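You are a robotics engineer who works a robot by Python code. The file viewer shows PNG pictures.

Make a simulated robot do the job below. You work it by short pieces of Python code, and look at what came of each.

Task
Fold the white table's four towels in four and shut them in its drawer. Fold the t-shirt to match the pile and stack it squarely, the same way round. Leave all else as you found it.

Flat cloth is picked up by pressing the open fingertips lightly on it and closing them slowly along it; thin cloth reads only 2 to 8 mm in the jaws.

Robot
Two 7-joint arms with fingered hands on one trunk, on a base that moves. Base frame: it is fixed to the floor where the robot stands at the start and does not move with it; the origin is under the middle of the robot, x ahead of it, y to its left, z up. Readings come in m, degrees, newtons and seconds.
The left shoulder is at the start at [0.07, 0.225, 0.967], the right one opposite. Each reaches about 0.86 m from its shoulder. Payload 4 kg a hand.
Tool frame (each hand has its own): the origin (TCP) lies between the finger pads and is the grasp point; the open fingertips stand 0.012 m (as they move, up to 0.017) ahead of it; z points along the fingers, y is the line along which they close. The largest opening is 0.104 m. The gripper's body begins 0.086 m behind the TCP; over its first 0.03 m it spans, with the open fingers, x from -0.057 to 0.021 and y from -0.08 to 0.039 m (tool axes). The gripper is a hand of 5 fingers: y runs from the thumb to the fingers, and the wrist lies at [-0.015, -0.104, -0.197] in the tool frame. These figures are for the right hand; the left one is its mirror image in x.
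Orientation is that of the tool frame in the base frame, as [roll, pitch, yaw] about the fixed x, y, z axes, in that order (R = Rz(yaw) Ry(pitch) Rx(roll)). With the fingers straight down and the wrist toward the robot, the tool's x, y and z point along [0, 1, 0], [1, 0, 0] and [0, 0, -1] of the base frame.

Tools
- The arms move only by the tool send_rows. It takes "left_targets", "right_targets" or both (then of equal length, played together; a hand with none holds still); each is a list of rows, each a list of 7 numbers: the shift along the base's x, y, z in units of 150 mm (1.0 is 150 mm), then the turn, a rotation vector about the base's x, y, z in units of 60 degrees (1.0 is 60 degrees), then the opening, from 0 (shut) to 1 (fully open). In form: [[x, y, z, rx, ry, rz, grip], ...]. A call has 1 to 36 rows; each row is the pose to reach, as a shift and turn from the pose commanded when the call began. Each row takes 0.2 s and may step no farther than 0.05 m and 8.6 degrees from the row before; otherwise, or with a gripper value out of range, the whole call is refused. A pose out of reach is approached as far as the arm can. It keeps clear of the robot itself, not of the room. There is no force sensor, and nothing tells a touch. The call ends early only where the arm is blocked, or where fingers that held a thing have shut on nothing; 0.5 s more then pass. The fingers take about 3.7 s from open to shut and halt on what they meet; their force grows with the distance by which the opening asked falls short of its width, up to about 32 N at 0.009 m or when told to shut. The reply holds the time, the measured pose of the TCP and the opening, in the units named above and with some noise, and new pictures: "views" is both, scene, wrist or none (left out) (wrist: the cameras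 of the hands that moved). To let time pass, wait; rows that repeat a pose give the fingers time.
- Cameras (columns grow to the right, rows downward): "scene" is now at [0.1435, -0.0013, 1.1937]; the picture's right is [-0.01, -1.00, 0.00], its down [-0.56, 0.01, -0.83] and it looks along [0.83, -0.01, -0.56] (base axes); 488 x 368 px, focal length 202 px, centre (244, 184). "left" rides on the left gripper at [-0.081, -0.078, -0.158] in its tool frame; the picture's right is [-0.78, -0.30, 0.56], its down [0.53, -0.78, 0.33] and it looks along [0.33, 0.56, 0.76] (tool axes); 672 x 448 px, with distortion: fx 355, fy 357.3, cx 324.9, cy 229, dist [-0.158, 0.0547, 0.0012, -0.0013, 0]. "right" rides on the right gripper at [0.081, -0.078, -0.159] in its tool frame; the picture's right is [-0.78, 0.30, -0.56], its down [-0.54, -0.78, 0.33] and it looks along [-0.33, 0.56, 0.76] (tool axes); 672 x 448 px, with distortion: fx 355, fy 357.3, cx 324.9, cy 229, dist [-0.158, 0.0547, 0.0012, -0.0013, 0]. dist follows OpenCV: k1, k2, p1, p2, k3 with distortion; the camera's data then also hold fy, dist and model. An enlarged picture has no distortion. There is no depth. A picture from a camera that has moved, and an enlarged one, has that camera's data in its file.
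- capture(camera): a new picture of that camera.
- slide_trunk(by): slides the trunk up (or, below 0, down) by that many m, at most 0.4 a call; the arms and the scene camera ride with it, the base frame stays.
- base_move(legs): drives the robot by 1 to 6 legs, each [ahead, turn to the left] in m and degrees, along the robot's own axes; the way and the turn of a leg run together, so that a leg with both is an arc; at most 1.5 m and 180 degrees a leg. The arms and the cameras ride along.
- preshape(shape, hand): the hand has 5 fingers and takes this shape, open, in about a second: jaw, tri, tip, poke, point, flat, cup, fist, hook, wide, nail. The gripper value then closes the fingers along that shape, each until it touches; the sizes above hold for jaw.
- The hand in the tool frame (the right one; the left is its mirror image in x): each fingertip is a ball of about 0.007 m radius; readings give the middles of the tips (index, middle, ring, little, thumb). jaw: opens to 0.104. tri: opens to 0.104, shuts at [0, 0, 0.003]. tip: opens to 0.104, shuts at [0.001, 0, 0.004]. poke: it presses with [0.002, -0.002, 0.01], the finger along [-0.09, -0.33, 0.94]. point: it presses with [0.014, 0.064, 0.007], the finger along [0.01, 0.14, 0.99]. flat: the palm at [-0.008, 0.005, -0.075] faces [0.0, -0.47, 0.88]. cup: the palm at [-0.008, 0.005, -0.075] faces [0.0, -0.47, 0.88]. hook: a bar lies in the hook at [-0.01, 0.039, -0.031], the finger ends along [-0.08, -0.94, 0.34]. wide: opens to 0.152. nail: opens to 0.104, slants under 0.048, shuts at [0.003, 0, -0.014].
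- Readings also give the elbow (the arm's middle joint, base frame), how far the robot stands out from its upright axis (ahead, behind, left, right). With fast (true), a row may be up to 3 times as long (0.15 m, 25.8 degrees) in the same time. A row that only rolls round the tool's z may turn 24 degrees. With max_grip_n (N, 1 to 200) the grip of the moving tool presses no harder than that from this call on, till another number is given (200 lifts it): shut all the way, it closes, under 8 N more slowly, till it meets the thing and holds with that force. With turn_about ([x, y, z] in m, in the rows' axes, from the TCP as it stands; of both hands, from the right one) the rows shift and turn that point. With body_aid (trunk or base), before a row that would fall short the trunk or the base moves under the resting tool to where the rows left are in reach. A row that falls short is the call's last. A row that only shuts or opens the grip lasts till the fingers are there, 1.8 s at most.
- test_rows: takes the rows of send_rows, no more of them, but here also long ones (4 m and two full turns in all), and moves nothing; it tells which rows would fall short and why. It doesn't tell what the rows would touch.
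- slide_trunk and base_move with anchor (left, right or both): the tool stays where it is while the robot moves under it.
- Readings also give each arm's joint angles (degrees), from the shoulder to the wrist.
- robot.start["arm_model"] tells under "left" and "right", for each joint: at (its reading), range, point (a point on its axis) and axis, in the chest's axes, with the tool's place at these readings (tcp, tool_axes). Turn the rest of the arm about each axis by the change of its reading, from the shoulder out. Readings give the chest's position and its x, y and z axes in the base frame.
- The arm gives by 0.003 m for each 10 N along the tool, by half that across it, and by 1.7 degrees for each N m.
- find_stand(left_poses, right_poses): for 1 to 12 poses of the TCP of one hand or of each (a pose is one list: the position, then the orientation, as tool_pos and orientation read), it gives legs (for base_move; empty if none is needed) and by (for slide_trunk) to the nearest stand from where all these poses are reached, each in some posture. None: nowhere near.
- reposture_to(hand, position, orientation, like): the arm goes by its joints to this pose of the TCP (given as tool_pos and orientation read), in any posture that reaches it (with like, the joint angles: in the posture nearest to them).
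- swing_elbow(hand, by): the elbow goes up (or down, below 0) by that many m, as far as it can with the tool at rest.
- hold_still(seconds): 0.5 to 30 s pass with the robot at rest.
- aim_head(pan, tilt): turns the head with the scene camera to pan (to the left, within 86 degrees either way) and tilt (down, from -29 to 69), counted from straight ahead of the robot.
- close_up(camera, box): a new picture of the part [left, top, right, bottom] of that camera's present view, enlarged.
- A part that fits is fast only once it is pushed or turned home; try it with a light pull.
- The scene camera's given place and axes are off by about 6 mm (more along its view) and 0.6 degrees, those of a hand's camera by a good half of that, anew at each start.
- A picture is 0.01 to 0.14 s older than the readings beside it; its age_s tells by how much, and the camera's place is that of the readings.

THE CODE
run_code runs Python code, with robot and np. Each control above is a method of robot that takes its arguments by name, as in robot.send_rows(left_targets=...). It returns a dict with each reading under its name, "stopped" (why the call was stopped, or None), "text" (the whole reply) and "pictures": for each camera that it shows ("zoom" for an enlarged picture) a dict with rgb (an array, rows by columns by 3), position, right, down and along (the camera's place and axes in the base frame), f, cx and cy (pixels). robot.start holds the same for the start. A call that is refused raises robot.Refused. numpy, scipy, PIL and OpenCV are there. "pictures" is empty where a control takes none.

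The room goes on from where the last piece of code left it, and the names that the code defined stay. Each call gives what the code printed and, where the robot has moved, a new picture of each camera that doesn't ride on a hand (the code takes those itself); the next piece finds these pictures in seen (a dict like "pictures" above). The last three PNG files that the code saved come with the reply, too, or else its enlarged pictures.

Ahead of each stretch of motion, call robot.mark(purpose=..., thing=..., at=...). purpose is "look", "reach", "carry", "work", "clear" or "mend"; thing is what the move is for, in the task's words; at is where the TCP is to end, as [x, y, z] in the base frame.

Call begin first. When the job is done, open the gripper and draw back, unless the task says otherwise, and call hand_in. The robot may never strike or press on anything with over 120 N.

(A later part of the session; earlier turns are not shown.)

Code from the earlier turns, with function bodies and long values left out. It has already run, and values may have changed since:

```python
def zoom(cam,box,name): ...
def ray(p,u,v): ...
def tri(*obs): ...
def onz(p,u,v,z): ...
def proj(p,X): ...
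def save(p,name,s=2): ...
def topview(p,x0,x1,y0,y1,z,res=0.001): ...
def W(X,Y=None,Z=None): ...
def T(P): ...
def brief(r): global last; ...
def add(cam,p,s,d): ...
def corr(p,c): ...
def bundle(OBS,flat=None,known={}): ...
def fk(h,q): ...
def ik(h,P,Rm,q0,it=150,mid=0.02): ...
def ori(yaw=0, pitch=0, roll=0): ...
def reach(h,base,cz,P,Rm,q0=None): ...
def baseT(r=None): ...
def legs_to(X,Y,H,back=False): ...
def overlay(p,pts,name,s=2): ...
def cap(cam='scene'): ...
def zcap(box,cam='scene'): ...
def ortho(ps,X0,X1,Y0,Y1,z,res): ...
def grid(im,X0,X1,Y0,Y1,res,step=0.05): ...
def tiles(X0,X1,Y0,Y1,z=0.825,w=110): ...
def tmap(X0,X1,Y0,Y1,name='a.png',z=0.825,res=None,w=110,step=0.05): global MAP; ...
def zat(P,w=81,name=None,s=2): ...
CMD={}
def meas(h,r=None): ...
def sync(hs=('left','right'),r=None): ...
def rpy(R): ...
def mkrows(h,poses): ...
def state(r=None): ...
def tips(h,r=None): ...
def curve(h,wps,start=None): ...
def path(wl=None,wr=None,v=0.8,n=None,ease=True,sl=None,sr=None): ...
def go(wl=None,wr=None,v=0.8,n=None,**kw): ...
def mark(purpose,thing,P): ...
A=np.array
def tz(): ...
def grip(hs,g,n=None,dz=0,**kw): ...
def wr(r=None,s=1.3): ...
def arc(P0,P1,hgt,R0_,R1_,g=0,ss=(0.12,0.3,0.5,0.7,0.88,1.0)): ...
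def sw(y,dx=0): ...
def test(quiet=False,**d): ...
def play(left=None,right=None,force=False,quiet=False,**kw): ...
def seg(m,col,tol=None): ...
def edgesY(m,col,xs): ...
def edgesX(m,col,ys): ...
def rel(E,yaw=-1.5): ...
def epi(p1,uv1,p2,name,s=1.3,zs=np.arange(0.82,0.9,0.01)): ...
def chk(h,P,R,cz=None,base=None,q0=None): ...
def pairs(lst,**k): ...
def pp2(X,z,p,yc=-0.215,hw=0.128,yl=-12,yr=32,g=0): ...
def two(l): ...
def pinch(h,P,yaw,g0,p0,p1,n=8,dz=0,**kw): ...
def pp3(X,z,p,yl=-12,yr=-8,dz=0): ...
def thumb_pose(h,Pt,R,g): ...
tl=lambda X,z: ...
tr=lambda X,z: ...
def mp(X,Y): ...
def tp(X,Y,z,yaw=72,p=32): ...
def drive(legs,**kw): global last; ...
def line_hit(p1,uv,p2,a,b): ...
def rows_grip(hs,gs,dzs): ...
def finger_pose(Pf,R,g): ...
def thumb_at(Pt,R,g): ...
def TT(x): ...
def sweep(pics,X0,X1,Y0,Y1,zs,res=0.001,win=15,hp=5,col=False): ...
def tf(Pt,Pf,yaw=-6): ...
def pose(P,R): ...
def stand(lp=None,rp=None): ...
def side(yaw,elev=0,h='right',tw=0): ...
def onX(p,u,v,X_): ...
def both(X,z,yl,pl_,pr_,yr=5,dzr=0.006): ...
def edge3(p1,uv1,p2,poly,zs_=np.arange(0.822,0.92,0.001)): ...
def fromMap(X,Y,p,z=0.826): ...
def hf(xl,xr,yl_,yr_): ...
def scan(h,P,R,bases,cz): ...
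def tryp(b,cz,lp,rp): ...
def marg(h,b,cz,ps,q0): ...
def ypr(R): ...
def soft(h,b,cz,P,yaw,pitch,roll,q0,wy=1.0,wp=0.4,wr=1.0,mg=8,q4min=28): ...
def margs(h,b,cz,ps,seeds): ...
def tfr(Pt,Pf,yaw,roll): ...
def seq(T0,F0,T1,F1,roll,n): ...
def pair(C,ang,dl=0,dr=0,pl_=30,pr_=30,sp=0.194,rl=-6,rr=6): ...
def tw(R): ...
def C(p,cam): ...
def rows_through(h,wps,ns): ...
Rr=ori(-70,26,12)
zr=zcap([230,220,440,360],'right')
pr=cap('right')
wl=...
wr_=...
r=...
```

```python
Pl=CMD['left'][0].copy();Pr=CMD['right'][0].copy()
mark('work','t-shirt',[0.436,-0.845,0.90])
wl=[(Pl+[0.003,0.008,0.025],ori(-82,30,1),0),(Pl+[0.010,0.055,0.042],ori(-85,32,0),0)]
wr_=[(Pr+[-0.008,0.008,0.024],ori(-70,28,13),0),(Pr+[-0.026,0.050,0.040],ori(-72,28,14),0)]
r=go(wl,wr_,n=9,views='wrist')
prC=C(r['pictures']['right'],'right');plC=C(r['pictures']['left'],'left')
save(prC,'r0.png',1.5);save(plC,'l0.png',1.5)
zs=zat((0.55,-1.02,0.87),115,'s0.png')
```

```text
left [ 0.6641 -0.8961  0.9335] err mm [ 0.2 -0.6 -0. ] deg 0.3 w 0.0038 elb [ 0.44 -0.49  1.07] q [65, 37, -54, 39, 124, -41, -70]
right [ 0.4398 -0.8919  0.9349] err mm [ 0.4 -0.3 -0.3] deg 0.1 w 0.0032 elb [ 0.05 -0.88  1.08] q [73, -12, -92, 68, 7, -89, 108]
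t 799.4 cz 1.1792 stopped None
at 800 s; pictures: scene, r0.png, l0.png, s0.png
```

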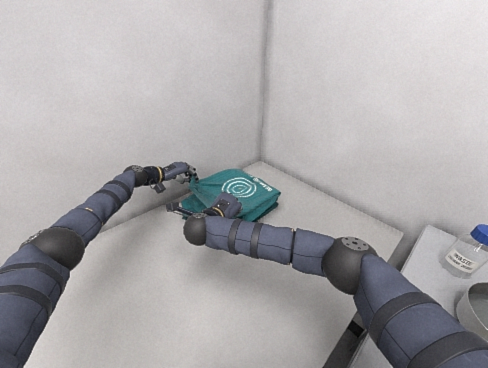

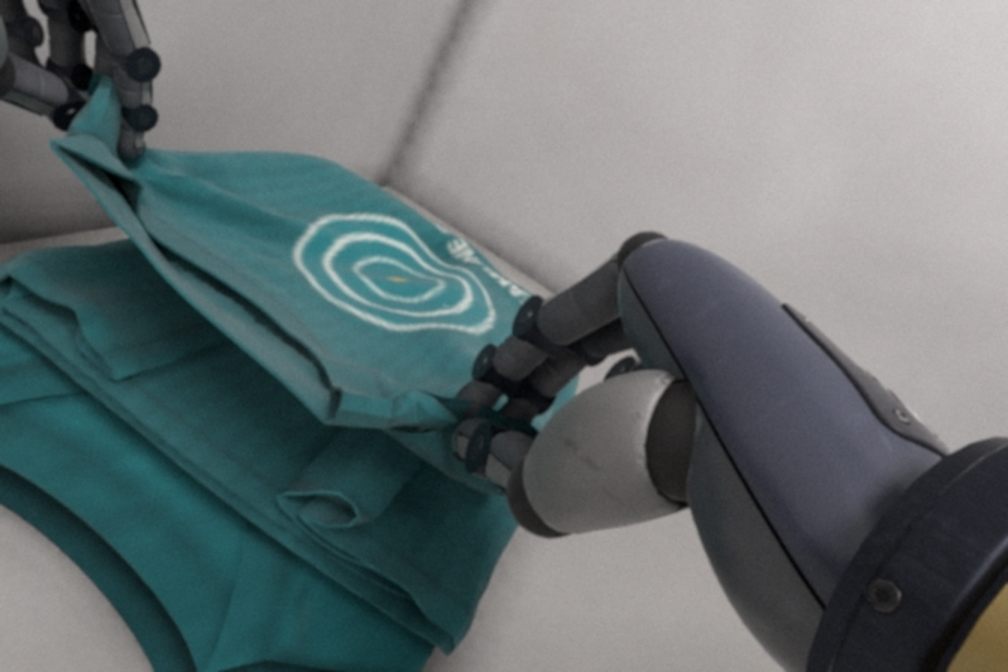

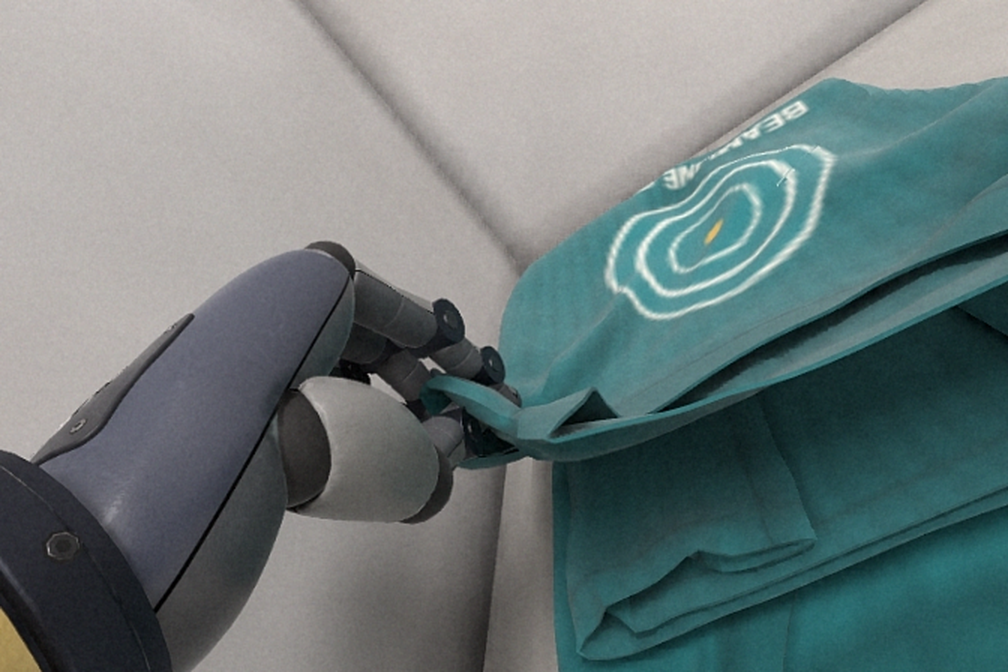

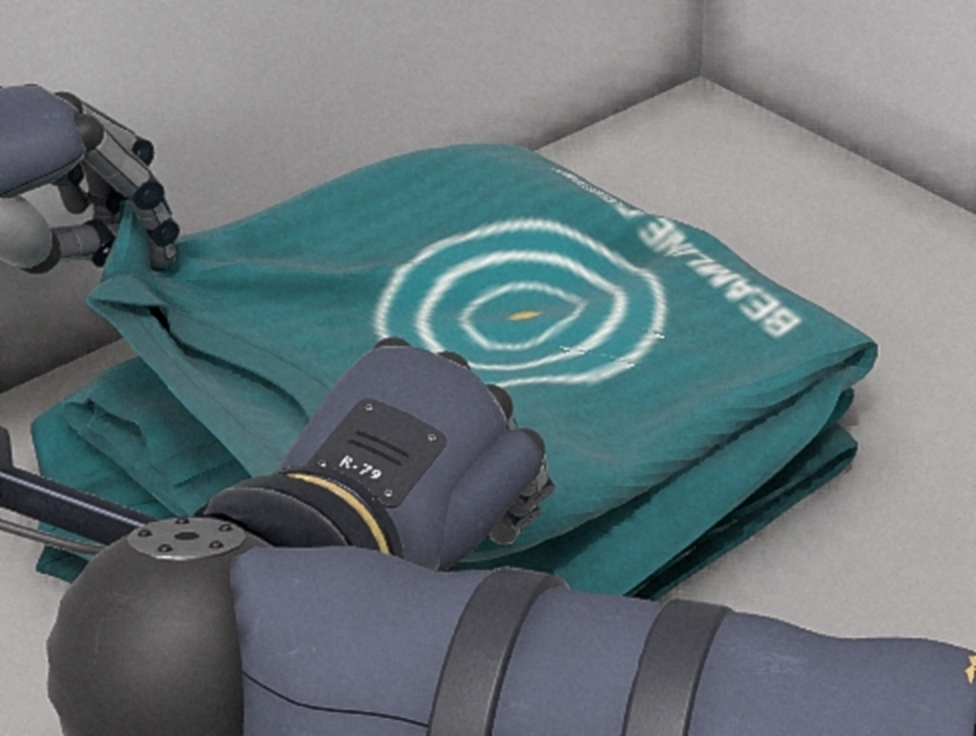

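```python
print('neckfar',TT(tri((plC,548/1.5,438/1.5),(prC,52/1.5,143/1.5),(zs,88/2,300/2))))
print('crnear',onX(zs,878/2,350/2,0.425),onX(zs,878/2,350/2,0.435), TT(tri((plC,830/1.5,79/1.5),(zs,876/2,344/2))))
print('pile cr near',onX(zs,856/2,395/2,0.425),onX(zs,858/2,445/2,0.425))
print('crfar',TT(tri((prC,315/1.5,156/1.5),(zs,515/2,147/2))))
print('dot',TT(tri((prC,398/1.5,280/1.5),(plC,714/1.5,232/1.5),(zs,524/2,315/2))))
print('hemfar',TT(tri((plC,580/1.5,655/1.5),(zs,65/2,405/2))))
print('necknear',onX(prC,333/1.5,390/1.5,0.48),onX(prC,333/1.5,390/1.5,0.49))
z2=zat((0.43,-1.12,0.87),60,'s1.png')
```

```text
neckfar (array([ 0.6204, -0.8505,  0.956 ]), [0.0008, 0.0007, 0.0008])
crnear [ 0.425  -1.17    0.8777] [ 0.435  -1.1839  0.8648] (array([ 0.4266, -1.1697,  0.8821]), [0.001, 0.001])
pile cr near [ 0.425  -1.1566  0.8559] [ 0.425  -1.1638  0.8186]
crfar (array([ 0.7286, -1.174 ,  0.8702]), [0.0152, 0.0152])
dot (array([ 0.5569, -1.0491,  0.8851]), [0.0012, 0.0009, 0.0005])
hemfar (array([ 0.6706, -0.8499,  0.8644]), [0.0005, 0.0005])
necknear [ 0.48   -0.843   0.9533] [ 0.49   -0.8658  0.9329]
at 800 s; pictures: s1.png
```

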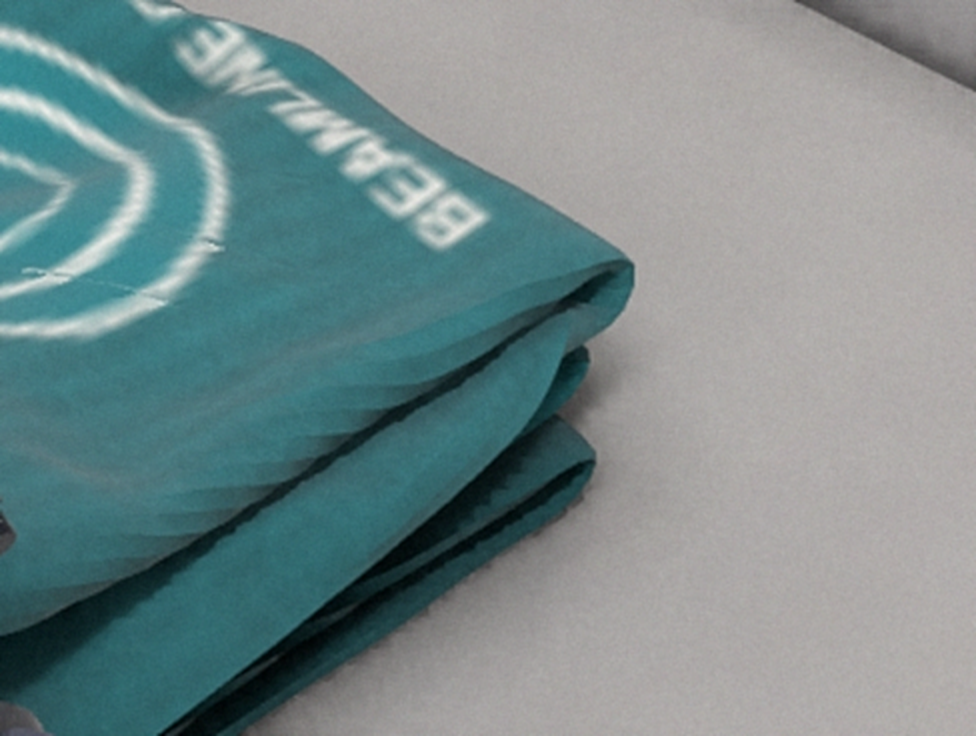

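```python
print(onX(zs,530/2,150/2,0.695),onX(zs,530/2,150/2,0.68))
wl=[(A([0.666,-0.872,0.915]),ori(-86,30,-1),0),(A([0.667,-0.860,0.888]),ori(-87,28,-2),0)]
wr_=[(A([0.434,-0.870,0.915]),ori(-72,26,14),0),(A([0.431,-0.860,0.886]),ori(-72,24,12),0)]
r=go(wl,wr_,n=7,views='wrist')
prC=C(r['pictures']['right'],'right');plC=C(r['pictures']['left'],'left')
save(prC,'r0.png',1.5);save(plC,'l0.png',1.5)
zs=zat((0.55,-1.02,0.87),115,'s0.png')
```

```text
[ 0.695  -1.1707  0.8713] [ 0.68   -1.1581  0.8831]
left [ 0.6673 -0.8599  0.8876] err mm [ 0.3  0.1 -0.4] deg 0.3 w 0.0038 elb [ 0.43 -0.49  1.06] q [63, 37, -52, 33, 125, -49, -76]
right [ 0.4312 -0.8595  0.8863] err mm [0.2 0.5 0.3] deg 0.1 w 0.0032 elb [ 0.05 -0.86  1.06] q [68, -15, -94, 65, 8, -90, 110]
t 801.6 cz 1.1784 stopped None
at 802 s; pictures: scene, r0.png, l0.png, s0.png
```

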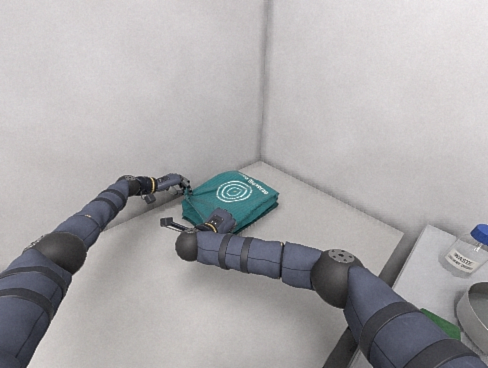

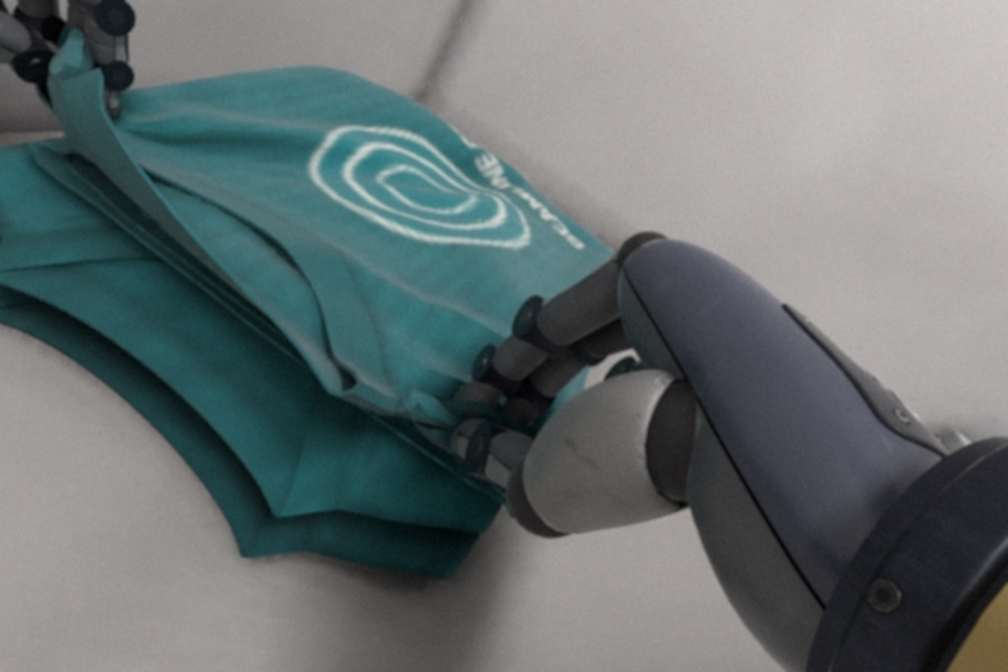

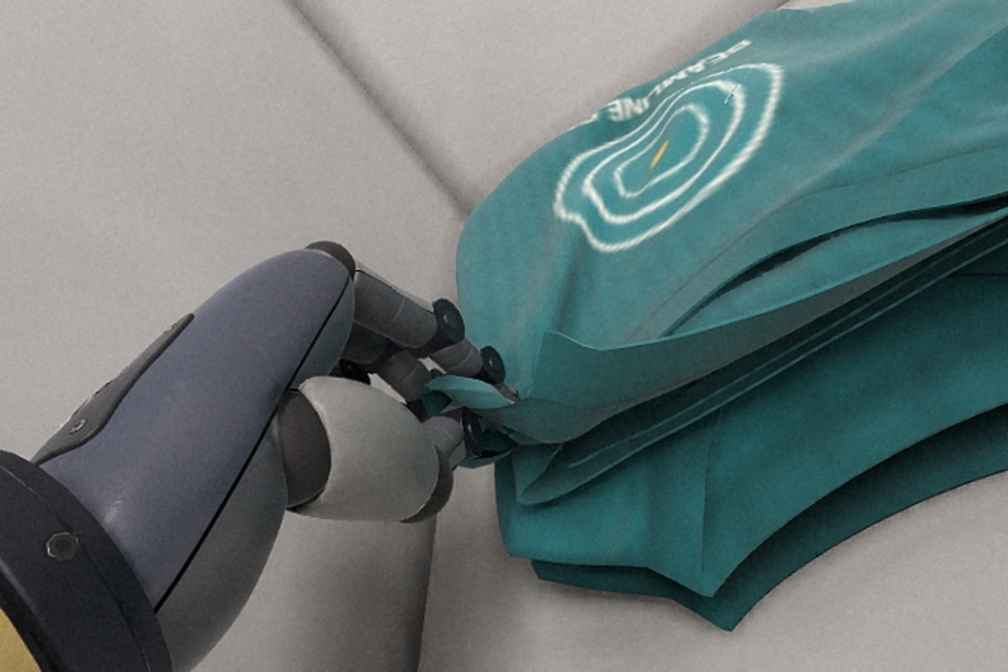

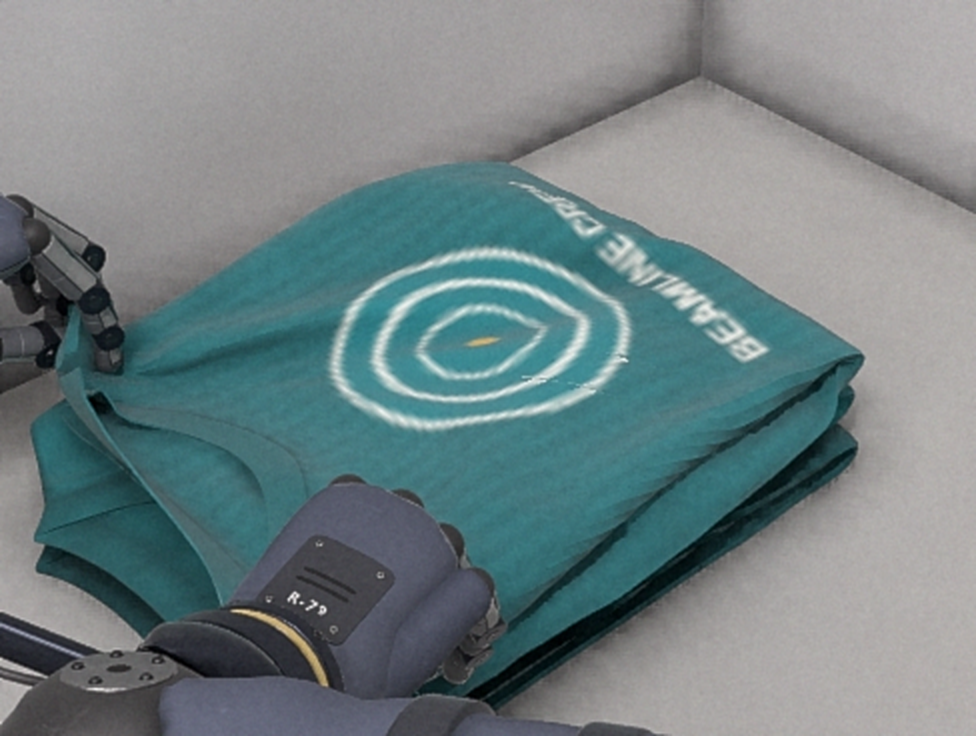

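```python
def fpt(h):
    P,R,g=CMD[h];return P+R[:,1]*(0.007+0.052*g)+R[:,2]*0.004
Fl=fpt('left');Fr=fpt('right');print(Fl,Fr)
wl=[finger_pose(Fl+[-0.002,0,-0.002],ori(-87,24,-2),0.2),finger_pose(Fl+[-0.002,0.002,-0.002],ori(-87,17,-2),0.45),finger_pose(Fl+[-0.002,0.012,0.015],ori(-86,16,-2),0.55),(A([0.645,-0.785,0.965]),ori(-80,10,-2),0.6)]
wr_=[finger_pose(Fr+[0.001,0,-0.002],ori(-72,21,12),0.2),finger_pose(Fr+[0.001,0.002,-0.002],ori(-72,15,12),0.45),finger_pose(Fr+[-0.002,0.012,0.015],ori(-68,14,12),0.55),(A([0.405,-0.815,0.965]),ori(-55,6,8),0.6)]
mark('clear','t-shirt',wr_[-1][0])
pp=dict(left=rows_through('left',wl,[4,5,2,4]),right=rows_through('right',wr_,[4,5,2,4]))
ok=test(**pp);print(ok)
if ok:
    r=play(**pp,views='wrist')
    prC=C(r['pictures']['right'],'right');plC=C(r['pictures']['left'],'left')
    save(prC,'r0.png',1.5);save(plC,'l0.png',1.5)
    zs=zat((0.55,-1.0,0.87),120,'s0.png')
```

```text
[ 0.6673 -0.8681  0.8878] [ 0.4343 -0.8673  0.8853]
True
left [ 0.6452 -0.7855  0.9647] err mm [ 0.2 -0.5 -0.3] deg 0.4 w 0.0647 elb [ 0.46 -0.39  1.13] q [75, 56, -72, 65, 104, -50, -30]
right [ 0.4056 -0.8147  0.9649] err mm [ 0.6  0.3 -0.1] deg 0.1 w 0.0621 elb [ 0.04 -0.91  1.13] q [81, -8, -86, 81, 37, -88, 94]
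t 805.7 cz 1.1787 stopped None
at 806 s; pictures: scene, r0.png, l0.png, s0.png
```

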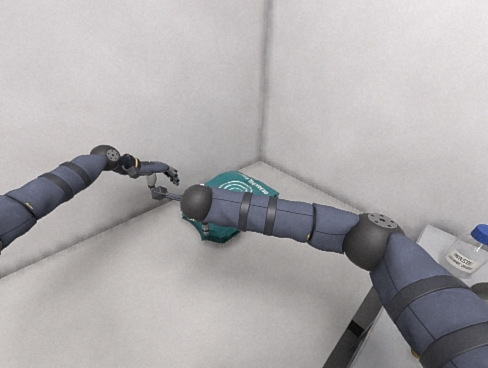

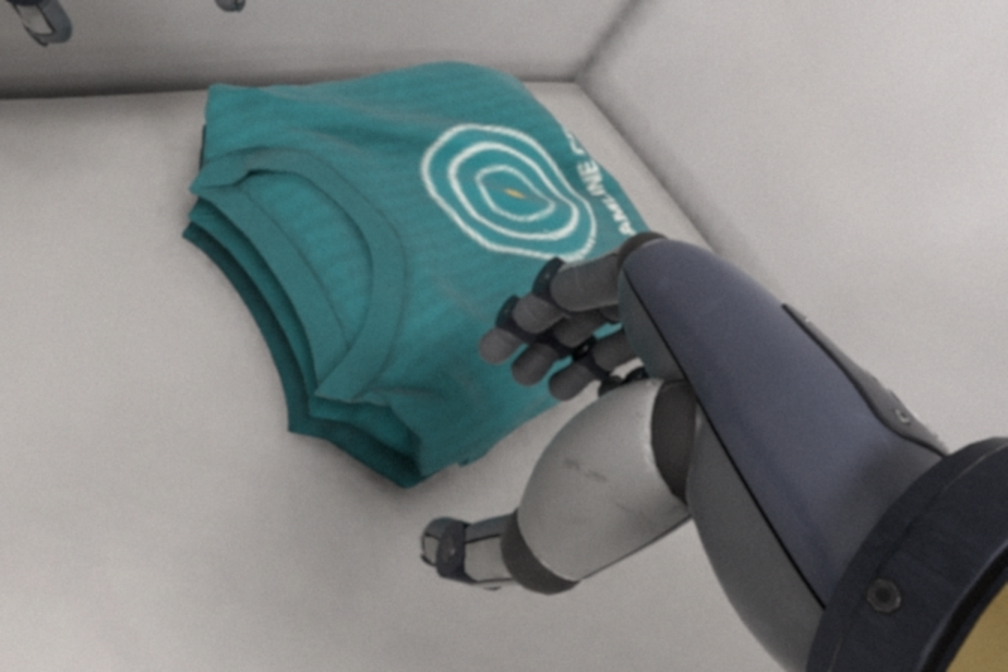

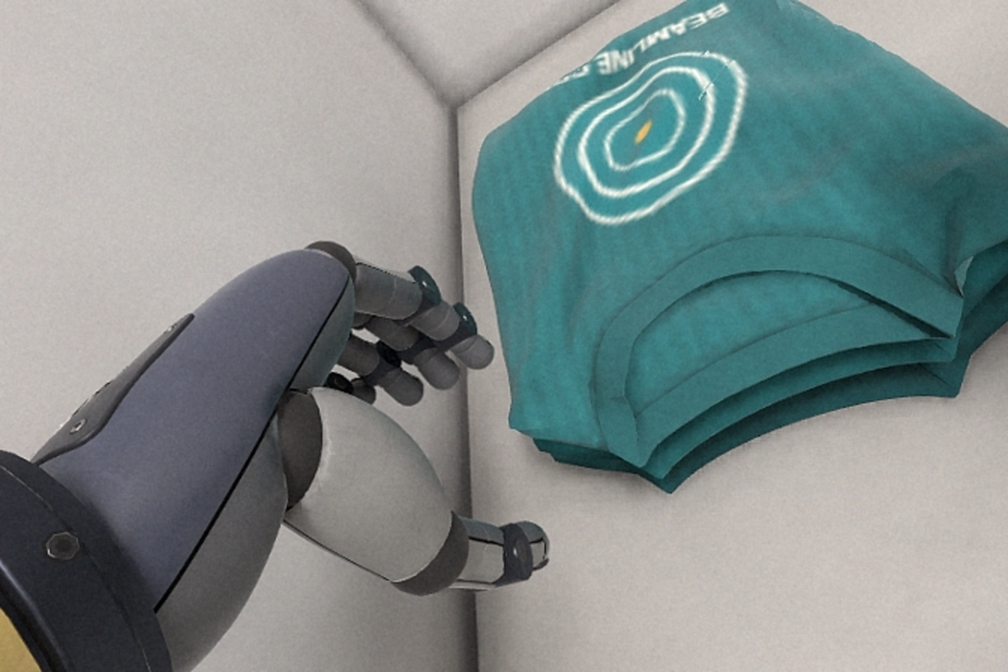

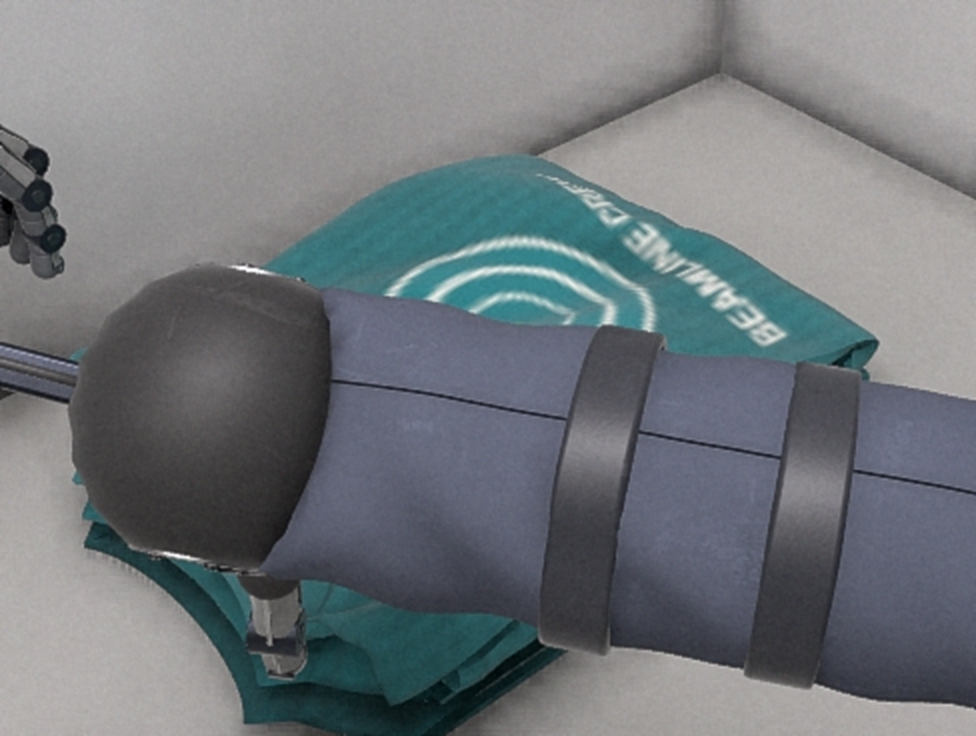

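```python
print('neckfar',TT(tri((plC,641/1.5,467/1.5),(prC,190/1.5,190/1.5))))
print('necknear',TT(tri((plC,953/1.5,337/1.5),(prC,314/1.5,393/1.5))))
print('shfar',TT(tri((plC,510/1.5,427/1.5),(prC,209/1.5,85/1.5))))
print('dot',TT(tri((plC,644/1.5,131/1.5),(prC,513/1.5,193/1.5))))
print('bottom pile far',TT(tri((plC,670/1.5,492/1.5),(prC,182/1.5,235/1.5))),'near',TT(tri((plC,957/1.5,396/1.5),(prC,289/1.5,431/1.5))))
wl=[(A([0.55,-0.64,1.0]),ori(-72,8,0),0.8),(A([0.42,-0.50,1.01]),ori(-62,6,0),1.0)]
wr_=[(A([0.32,-0.79,0.995]),ori(-42,6,6),0.8),(A([0.20,-0.77,1.0]),ori(-30,6,4),1.0)]
mark('clear','t-shirt',wr_[-1][0])
pp=path(wl,wr_,v=0.7);ok=test(**pp);print(ok)
q=chk('right',wr_[-1][0],wr_[-1][1]);q=chk('left',wl[-1][0],wl[-1][1])
```

```text
neckfar (array([ 0.6205, -0.8026,  0.8654]), [0.0003, 0.0003])
necknear (array([ 0.4747, -0.8073,  0.8721]), [0.0007, 0.0007])
shfar (array([ 0.6776, -0.8343,  0.8924]), [0.0011, 0.0011])
dot (array([ 0.5535, -1.015 ,  0.8892]), [0.0007, 0.0007])
bottom pile far (array([ 0.6184, -0.7995,  0.8277]), [0.0009, 0.0009]) near (array([ 0.4735, -0.8012,  0.8261]), [0.0003, 0.0003])
True
right [ 0.2  -0.77  1.  ] e 0.0 [ 83.  18. -83. 133.  45. -96.  91.] [-0.07 -1.    1.14]
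left [ 0.42 -0.5   1.01] e 0.001 [ 74. 126. -77. 142.  91. -40.   7.] [ 0.24 -0.11  1.23]
at 806 s; pictures: scene
```

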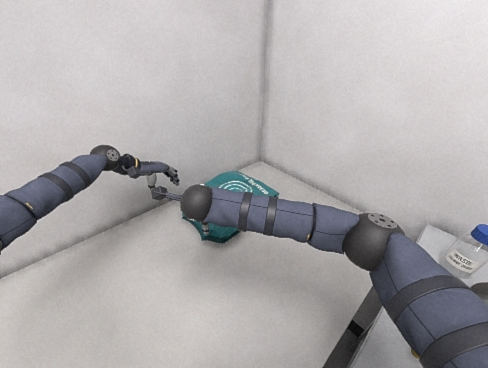

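```python
for uv in [(330,215),(390,182),(440,166),(500,155),(535,156)]:
    print(uv,onX(zs,uv[0]/2,uv[1]/2,0.67),onX(zs,uv[0]/2,uv[1]/2,0.69))
for uv in [(290,85),(350,78),(400,68),(445,62),(490,67),(520,80)]:
    print(uv,onX(prC,uv[0]/1.5,uv[1]/1.5,0.67),onX(prC,uv[0]/1.5,uv[1]/1.5,0.69))
for uv in [(497,330),(483,260),(473,200),(480,150),(492,130)]:
    print(uv,onX(plC,uv[0]/1.5,uv[1]/1.5,0.67),onX(plC,uv[0]/1.5,uv[1]/1.5,0.69))
for P,o in [((0.27,-0.76,1.0),(-40,10,6)),((0.27,-0.70,1.0),(-35,10,6)),((0.24,-0.85,0.97),(-45,20,10))]:
    chk('right',A(P),ori(*o))
```

```text
(330, 215) [ 0.67   -0.9877  0.91  ] [ 0.69   -0.9995  0.8948]
(390, 182) [ 0.67   -1.0279  0.9143] [ 0.69   -1.0409  0.8993]
(440, 166) [ 0.67   -1.0622  0.9106] [ 0.69   -1.0762  0.8955]
(500, 155) [ 0.67   -1.1052  0.9005] [ 0.69   -1.1206  0.885 ]
(535, 156) [ 0.67   -1.1315  0.8892] [ 0.69   -1.1477  0.8734]
(290, 85) [ 0.67   -0.8843  0.8951] [ 0.69   -0.8978  0.8783]
(350, 78) [ 0.67   -0.9299  0.8995] [ 0.69   -0.9467  0.883 ]
(400, 68) [ 0.67   -0.9708  0.9081] [ 0.69   -0.9907  0.8922]
(445, 62) [ 0.67   -1.0127  0.9145] [ 0.69   -1.0357  0.8991]
(490, 67) [ 0.67   -1.0671  0.911 ] [ 0.69   -1.0941  0.8953]
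(520, 80) [ 0.67   -1.1178  0.8976] [ 0.69   -1.1485  0.881 ]
(497, 330) [ 0.67   -0.8867  0.9112] [ 0.69   -0.9189  0.8779]
(483, 260) [ 0.67   -0.9362  0.9209] [ 0.69   -0.9766  0.8892]
(473, 200) [ 0.67   -0.989   0.9282] [ 0.69   -1.0383  0.8977]
(480, 150) [ 0.67   -1.0704  0.9139] [ 0.69   -1.1333  0.8811]
(492, 130) [ 0.67   -1.1356  0.8902] [ 0.69   -1.2094  0.8534]
right [ 0.27 -0.76  1.  ] e 0.0 [  83.    6.  -86.  120.   38. -100.   98.] [-0.01 -0.97  1.14]
right [ 0.27 -0.7   1.  ] e 0.0 [  83.   -2.  -87.  120.   38. -102.  100.] [ 0.02 -0.94  1.14]
right [ 0.24 -0.85  0.97] e 0.0 [ 80.  23. -94. 129.  20. -91. 102.] [-0.1  -1.01  1.12]
at 806 s; pictures: none, as the robot has not moved
```

```python
mark('work','t-shirt',[0.64,-1.0,0.84])
r=robot.preshape(shape='flat',hand='left');last=r;sync(['left']);state()
P,R,g=CMD['left'];print(g)
tl=tips('left');print(tl);print(((tl-P)@R).round(3))
pr=cap('right');save(pr,'r0.png',1.5);pl=cap('left');save(pl,'l0.png',1.5)
zs=zat((0.62,-0.78,1.0),130,'s0.png')
```

```text
left [ 0.6446 -0.7849  0.9655] err mm [0. 0. 0.] deg 0.0 w 0.0959 elb [ 0.46 -0.39  1.13] q [75, 57, -72, 66, 104, -50, -30]
right [ 0.4055 -0.8147  0.965 ] err mm [0.5 0.3 0. ] deg 0.1 w 0.0621 elb [ 0.04 -0.91  1.13] q [81, -8, -86, 81, 37, -88, 94]
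t 806.6 cz 1.1787 stopped None
0.6
[[ 0.6498 -0.8749  1.0061]
 [ 0.6722 -0.8785  0.9972]
 [ 0.6923 -0.8676  1.0021]
 [ 0.7105 -0.8398  1.0071]
 [ 0.6063 -0.8347  1.0213]]
[[-0.011  0.095 -0.024]
 [ 0.011  0.101 -0.014]
 [ 0.032  0.095 -0.021]
 [ 0.054  0.072 -0.031]
 [-0.048  0.052 -0.046]]
at 807 s; pictures: scene, r0.png, l0.png, s0.png
```

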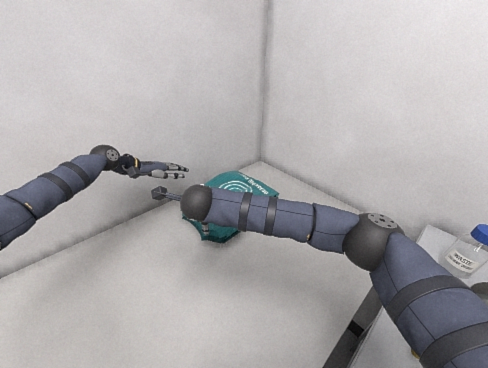

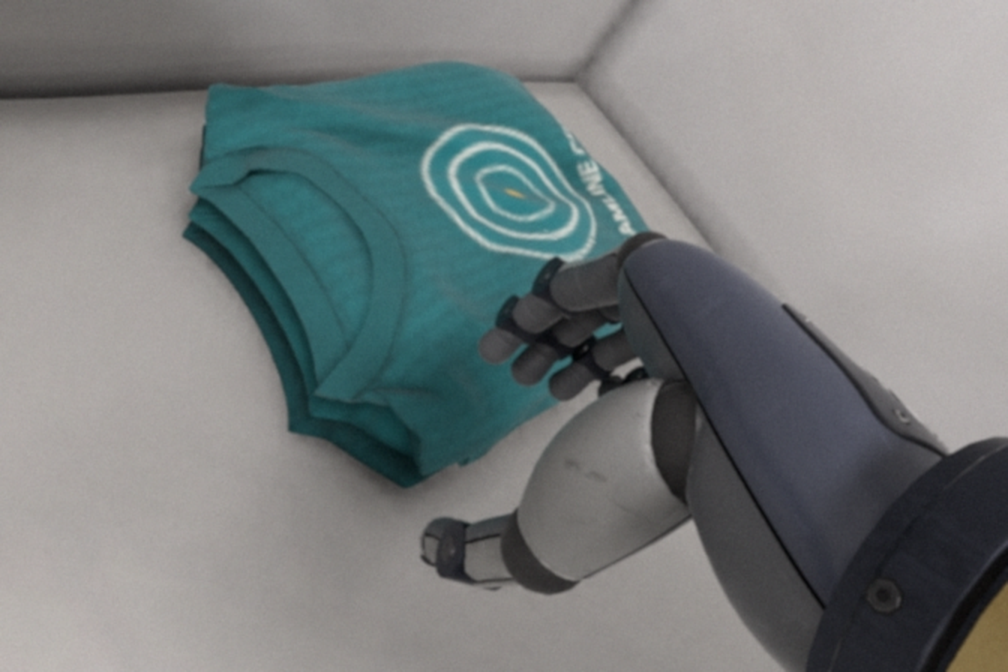

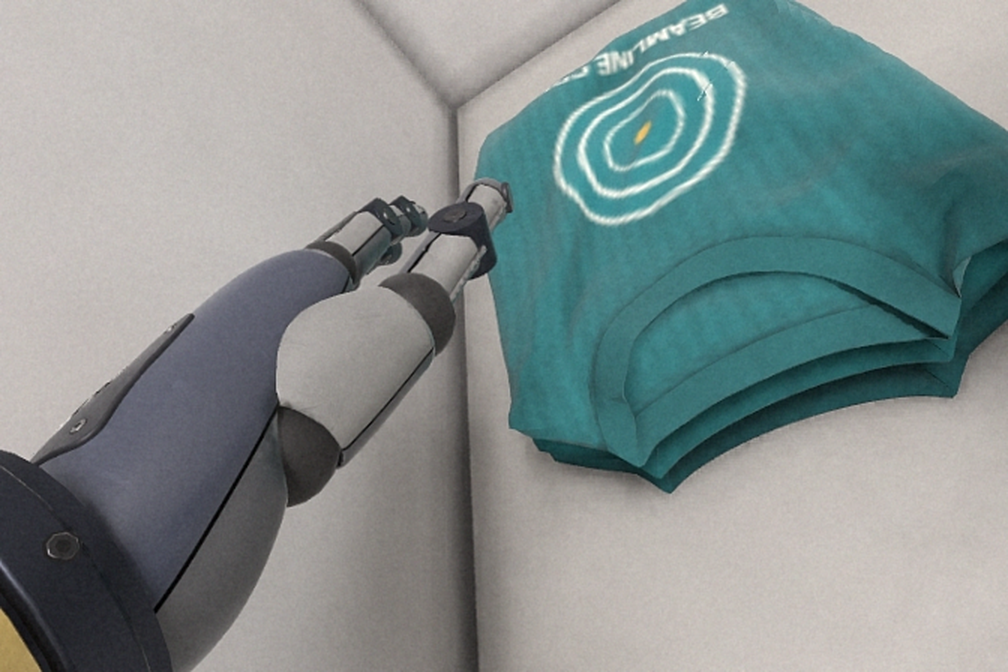

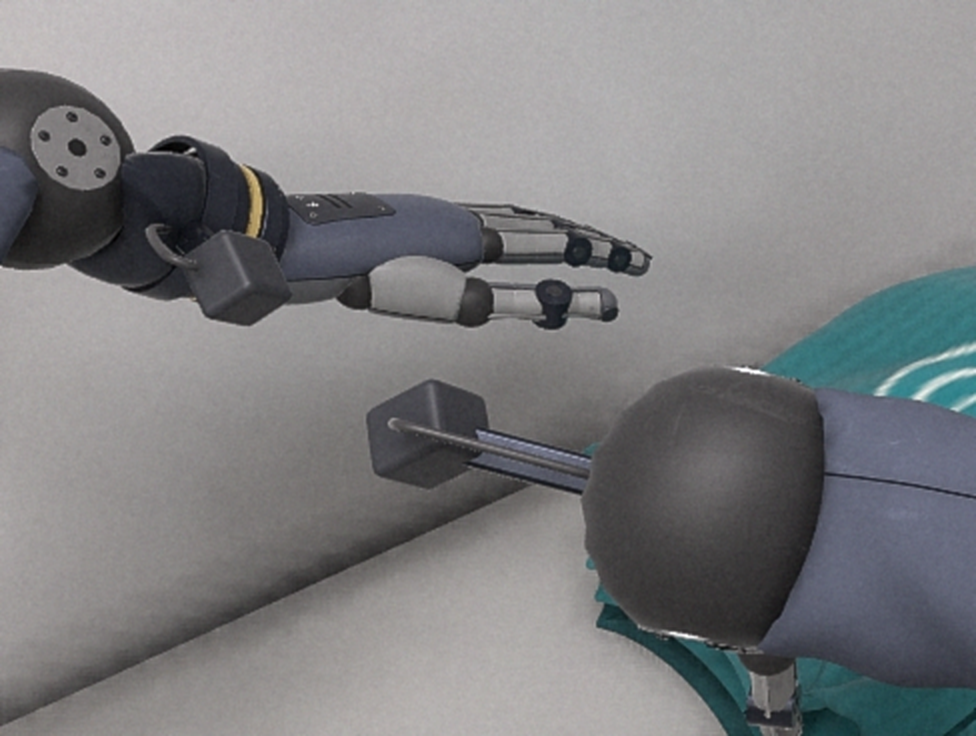

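```python
CMD['left']=(CMD['left'][0],CMD['left'][1],1.0)
Rp=ori(-64,26,0);Pp=A([0.638,-1.002,0.824])
q=chk('left',Pp+[0,0,0.06],Rp);q=chk('left',Pp,Rp,q0=q)
wl=[(A([0.645,-0.85,0.94]),ori(-75,16,-1),1.0),(Pp+[0,0.02,0.07],Rp,1.0),(Pp+[0,0,0.04],Rp,1.0)]
wr_=[(A([0.33,-0.77,0.99]),ori(-46,8,7),0.8),(A([0.28,-0.73,1.0]),ori(-40,10,6),0.95),(A([0.27,-0.72,1.0]),ori(-38,10,6),1.0)]
pp=path(wl,wr_,v=0.6)
pp['left']+= [(Pp+[0,0,dz],Rp,1.0) for dz in (0.028,0.017,0.008,0.002,0)]
pp['right']+=[pp['right'][-1]]*5
ok=test(**pp);print(ok,len(pp['left']))
if ok:
    mark('work','t-shirt',Pp)
    r=play(**pp,views='wrist')
    print(tips('left'))
    save(r['pictures']['right'],'r0.png',1.5);save(r['pictures']['left'],'l0.png',1.5)
    zs=zat((0.55,-1.0,0.87),120,'s0.png')
```

```text
left [ 0.638 -1.002  0.884] e 0.0 [ 71.  21. -77.  32.  89. -16. -15.] [ 0.4  -0.58  1.08]
left [ 0.638 -1.002  0.824] e 0.003 [ 67.   9. -52.   7. 112. -18. -65.] [ 0.36 -0.63  1.06]
left hand would fall short: row 12, 13, 14 (row 12: the arm is stretched; short by 0.004 m and 0.0 degrees; the last pose is in reach with the trunk moved by -0.05 m; with body_aid the robot looks for a place from which the rows are in reach)
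False 14
at 807 s; pictures: scene
```

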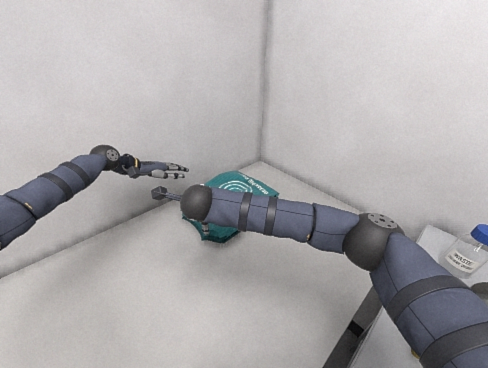

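```python
Rp=ori(-58,27,0);Pp=A([0.630,-0.995,0.823])
q=chk('left',Pp+[0,0,0.06],Rp);q=chk('left',Pp,Rp,q0=q)
wl=[(A([0.64,-0.85,0.94]),ori(-72,16,-1),1.0),(Pp+[0,0.02,0.07],Rp,1.0),(Pp+[0,0,0.04],Rp,1.0)]
pp=path(wl,wr_,v=0.6)
pp['left']+= [(Pp+[0,0,dz],Rp,1.0) for dz in (0.028,0.017,0.008,0.002,0)]
pp['right']+=[pp['right'][-1]]*5
ok=test(**pp);print(ok,len(pp['left']))
if ok:
    mark('work','t-shirt',Pp)
    r=play(**pp,views='wrist')
    print(tips('left'))
    save(r['pictures']['right'],'r0.png',1.5);save(r['pictures']['left'],'l0.png',1.5)
    zs=zat((0.55,-1.0,0.87),120,'s0.png')
```

```text
left [ 0.63  -0.995  0.883] e 0.0 [ 69.  26. -77.  44.  44. -18.  34.] [ 0.41 -0.56  1.08]
left [ 0.63  -0.995  0.823] e 0.0 [ 67.  19. -84.  31.  52.  -8.  29.] [ 0.39 -0.58  1.06]
True 14
left [ 0.6302 -0.9956  0.8221] err mm [ 0.2 -0.6 -0.9] deg 0.2 w 0.0959 elb [ 0.39 -0.59  1.06] q [67, 18, -83, 29, 56, -8, 25]
right [ 0.2701 -0.72    1.    ] err mm [0.1 0.  0. ] deg 0.1 w 0.104 elb [ 0.01 -0.95  1.15] q [84, 0, -87, 120, 39, -101, 102]
t 810.5 cz 1.1788 stopped None
[[ 0.6596 -1.0646  0.8883]
 [ 0.6841 -1.0631  0.8878]
 [ 0.6973 -1.0432  0.8872]
 [ 0.7028 -1.01    0.8847]
 [ 0.6109 -1.0426  0.8897]]
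at 811 s; pictures: scene, r0.png, l0.png, s0.png
```

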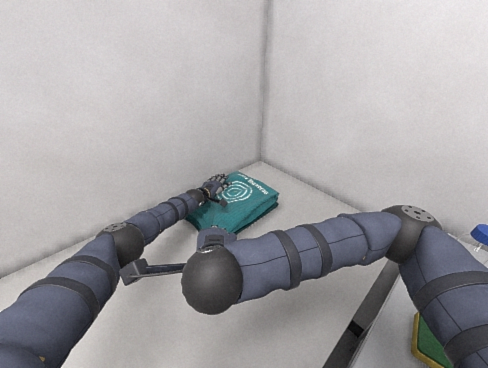

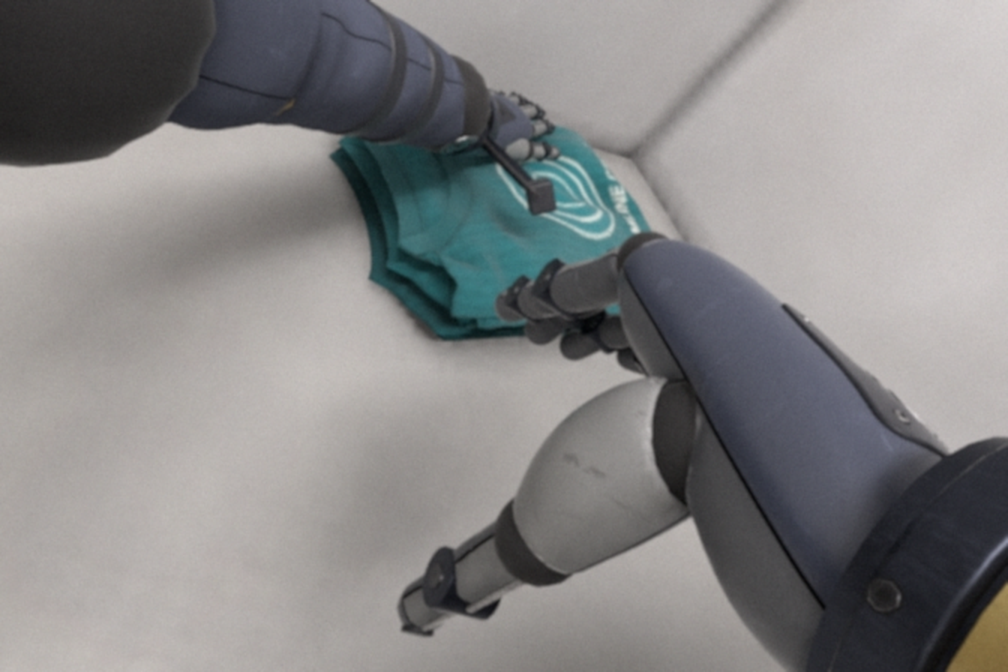

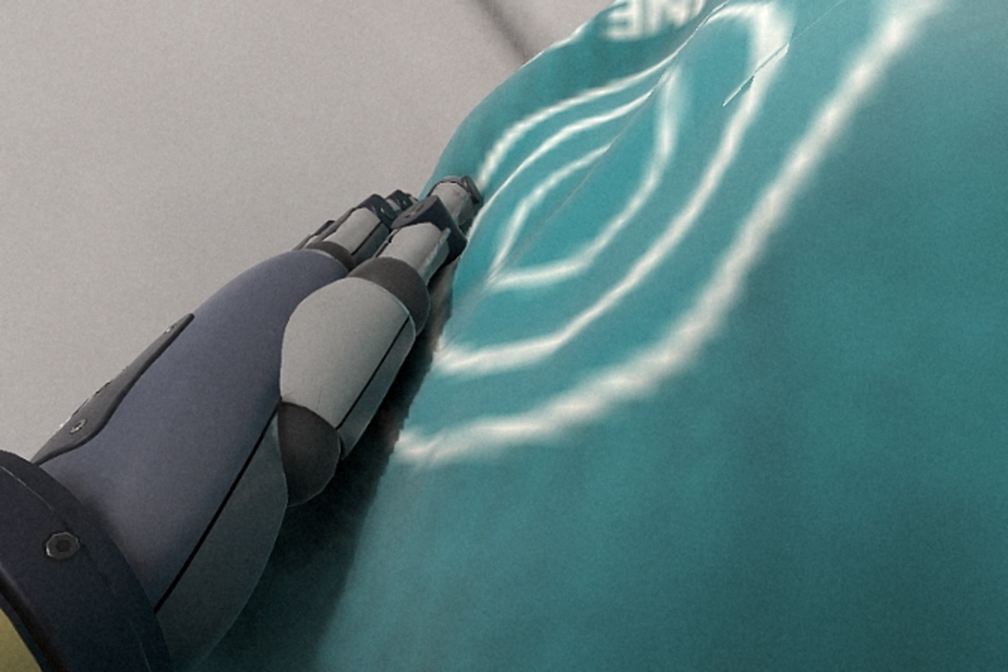

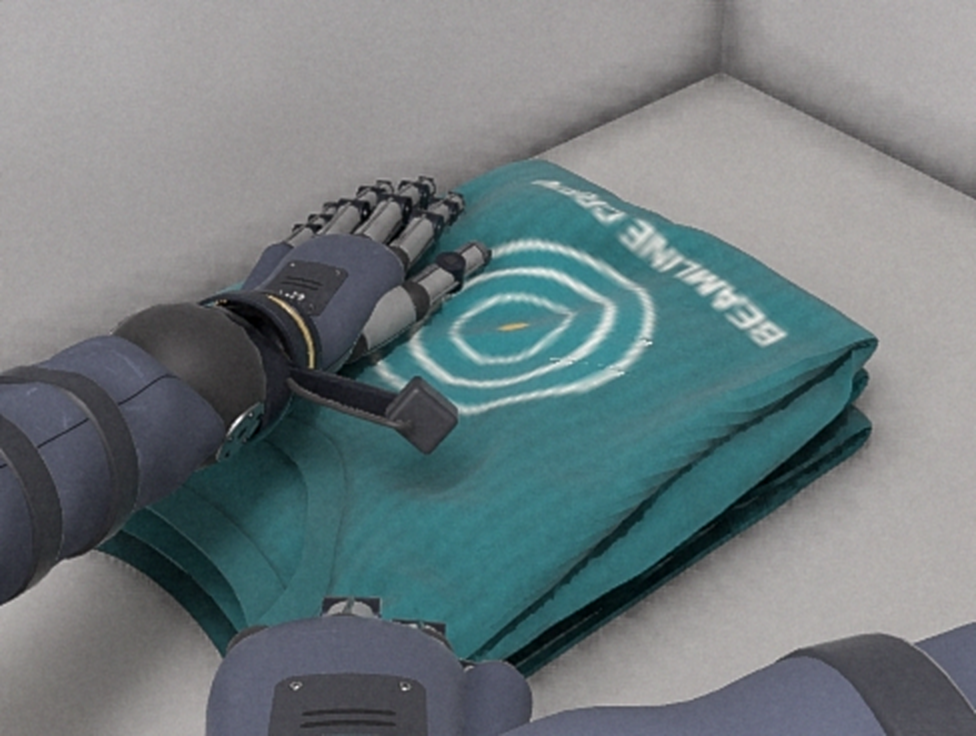

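```python
r=play(left=[(Pp+[0,0,dz],Rp,1.0) for dz in (-0.005,-0.010)],views='none')
print(tips('left'))
wl=[(Pp+[0,0,0.045],Rp,1.0),(A([0.60,-0.88,0.935]),ori(-60,22,0),1.0),(A([0.50,-0.66,0.97]),ori(-62,14,0),1.0)]
mark('clear','t-shirt',wl[-1][0])
r=go(wl,None,v=0.6,views='wrist')
plD=C(r['pictures']['left'],'left');save(plD,'l0.png',1.5)
prD=cap('right');save(prD,'r0.png',1.5)
zs=zat((0.55,-1.0,0.87),120,'s0.png')
for uv in [(330,215),(390,182),(440,166),(500,155),(535,156)]: pass
```

```text
left [ 0.6298 -0.9955  0.8135] err mm [-0.2 -0.5  0.5] deg 0.2 w 0.0 elb [ 0.38 -0.59  1.06] q [68, 17, -88, 26, 64, -5, 21]
right [ 0.2697 -0.7198  1.0001] err mm [-0.3  0.2  0.1] deg 0.1 w 0.104 elb [ 0.01 -0.95  1.15] q [84, 0, -87, 120, 39, -101, 102]
t 811.7 cz 1.1789 stopped None
[[ 0.6601 -1.0657  0.8797]
 [ 0.6837 -1.0627  0.8795]
 [ 0.6969 -1.0428  0.8788]
 [ 0.7024 -1.0096  0.8762]
 [ 0.6105 -1.0422  0.8813]]
left [ 0.5    -0.6603  0.9686] err mm [ 0.  -0.3 -1.4] deg 0.1 w 0.0 elb [ 0.4  -0.22  1.18] q [66, 90, -75, 125, 55, -38, 40]
right [ 0.2702 -0.7201  0.9998] err mm [ 0.2 -0.1 -0.2] deg 0.1 w 0.104 elb [ 0.01 -0.95  1.15] q [84, 0, -87, 120, 39, -101, 102]
t 815.3 cz 1.1791 stopped None
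at 815 s; pictures: scene, l0.png, r0.png, s0.png
```

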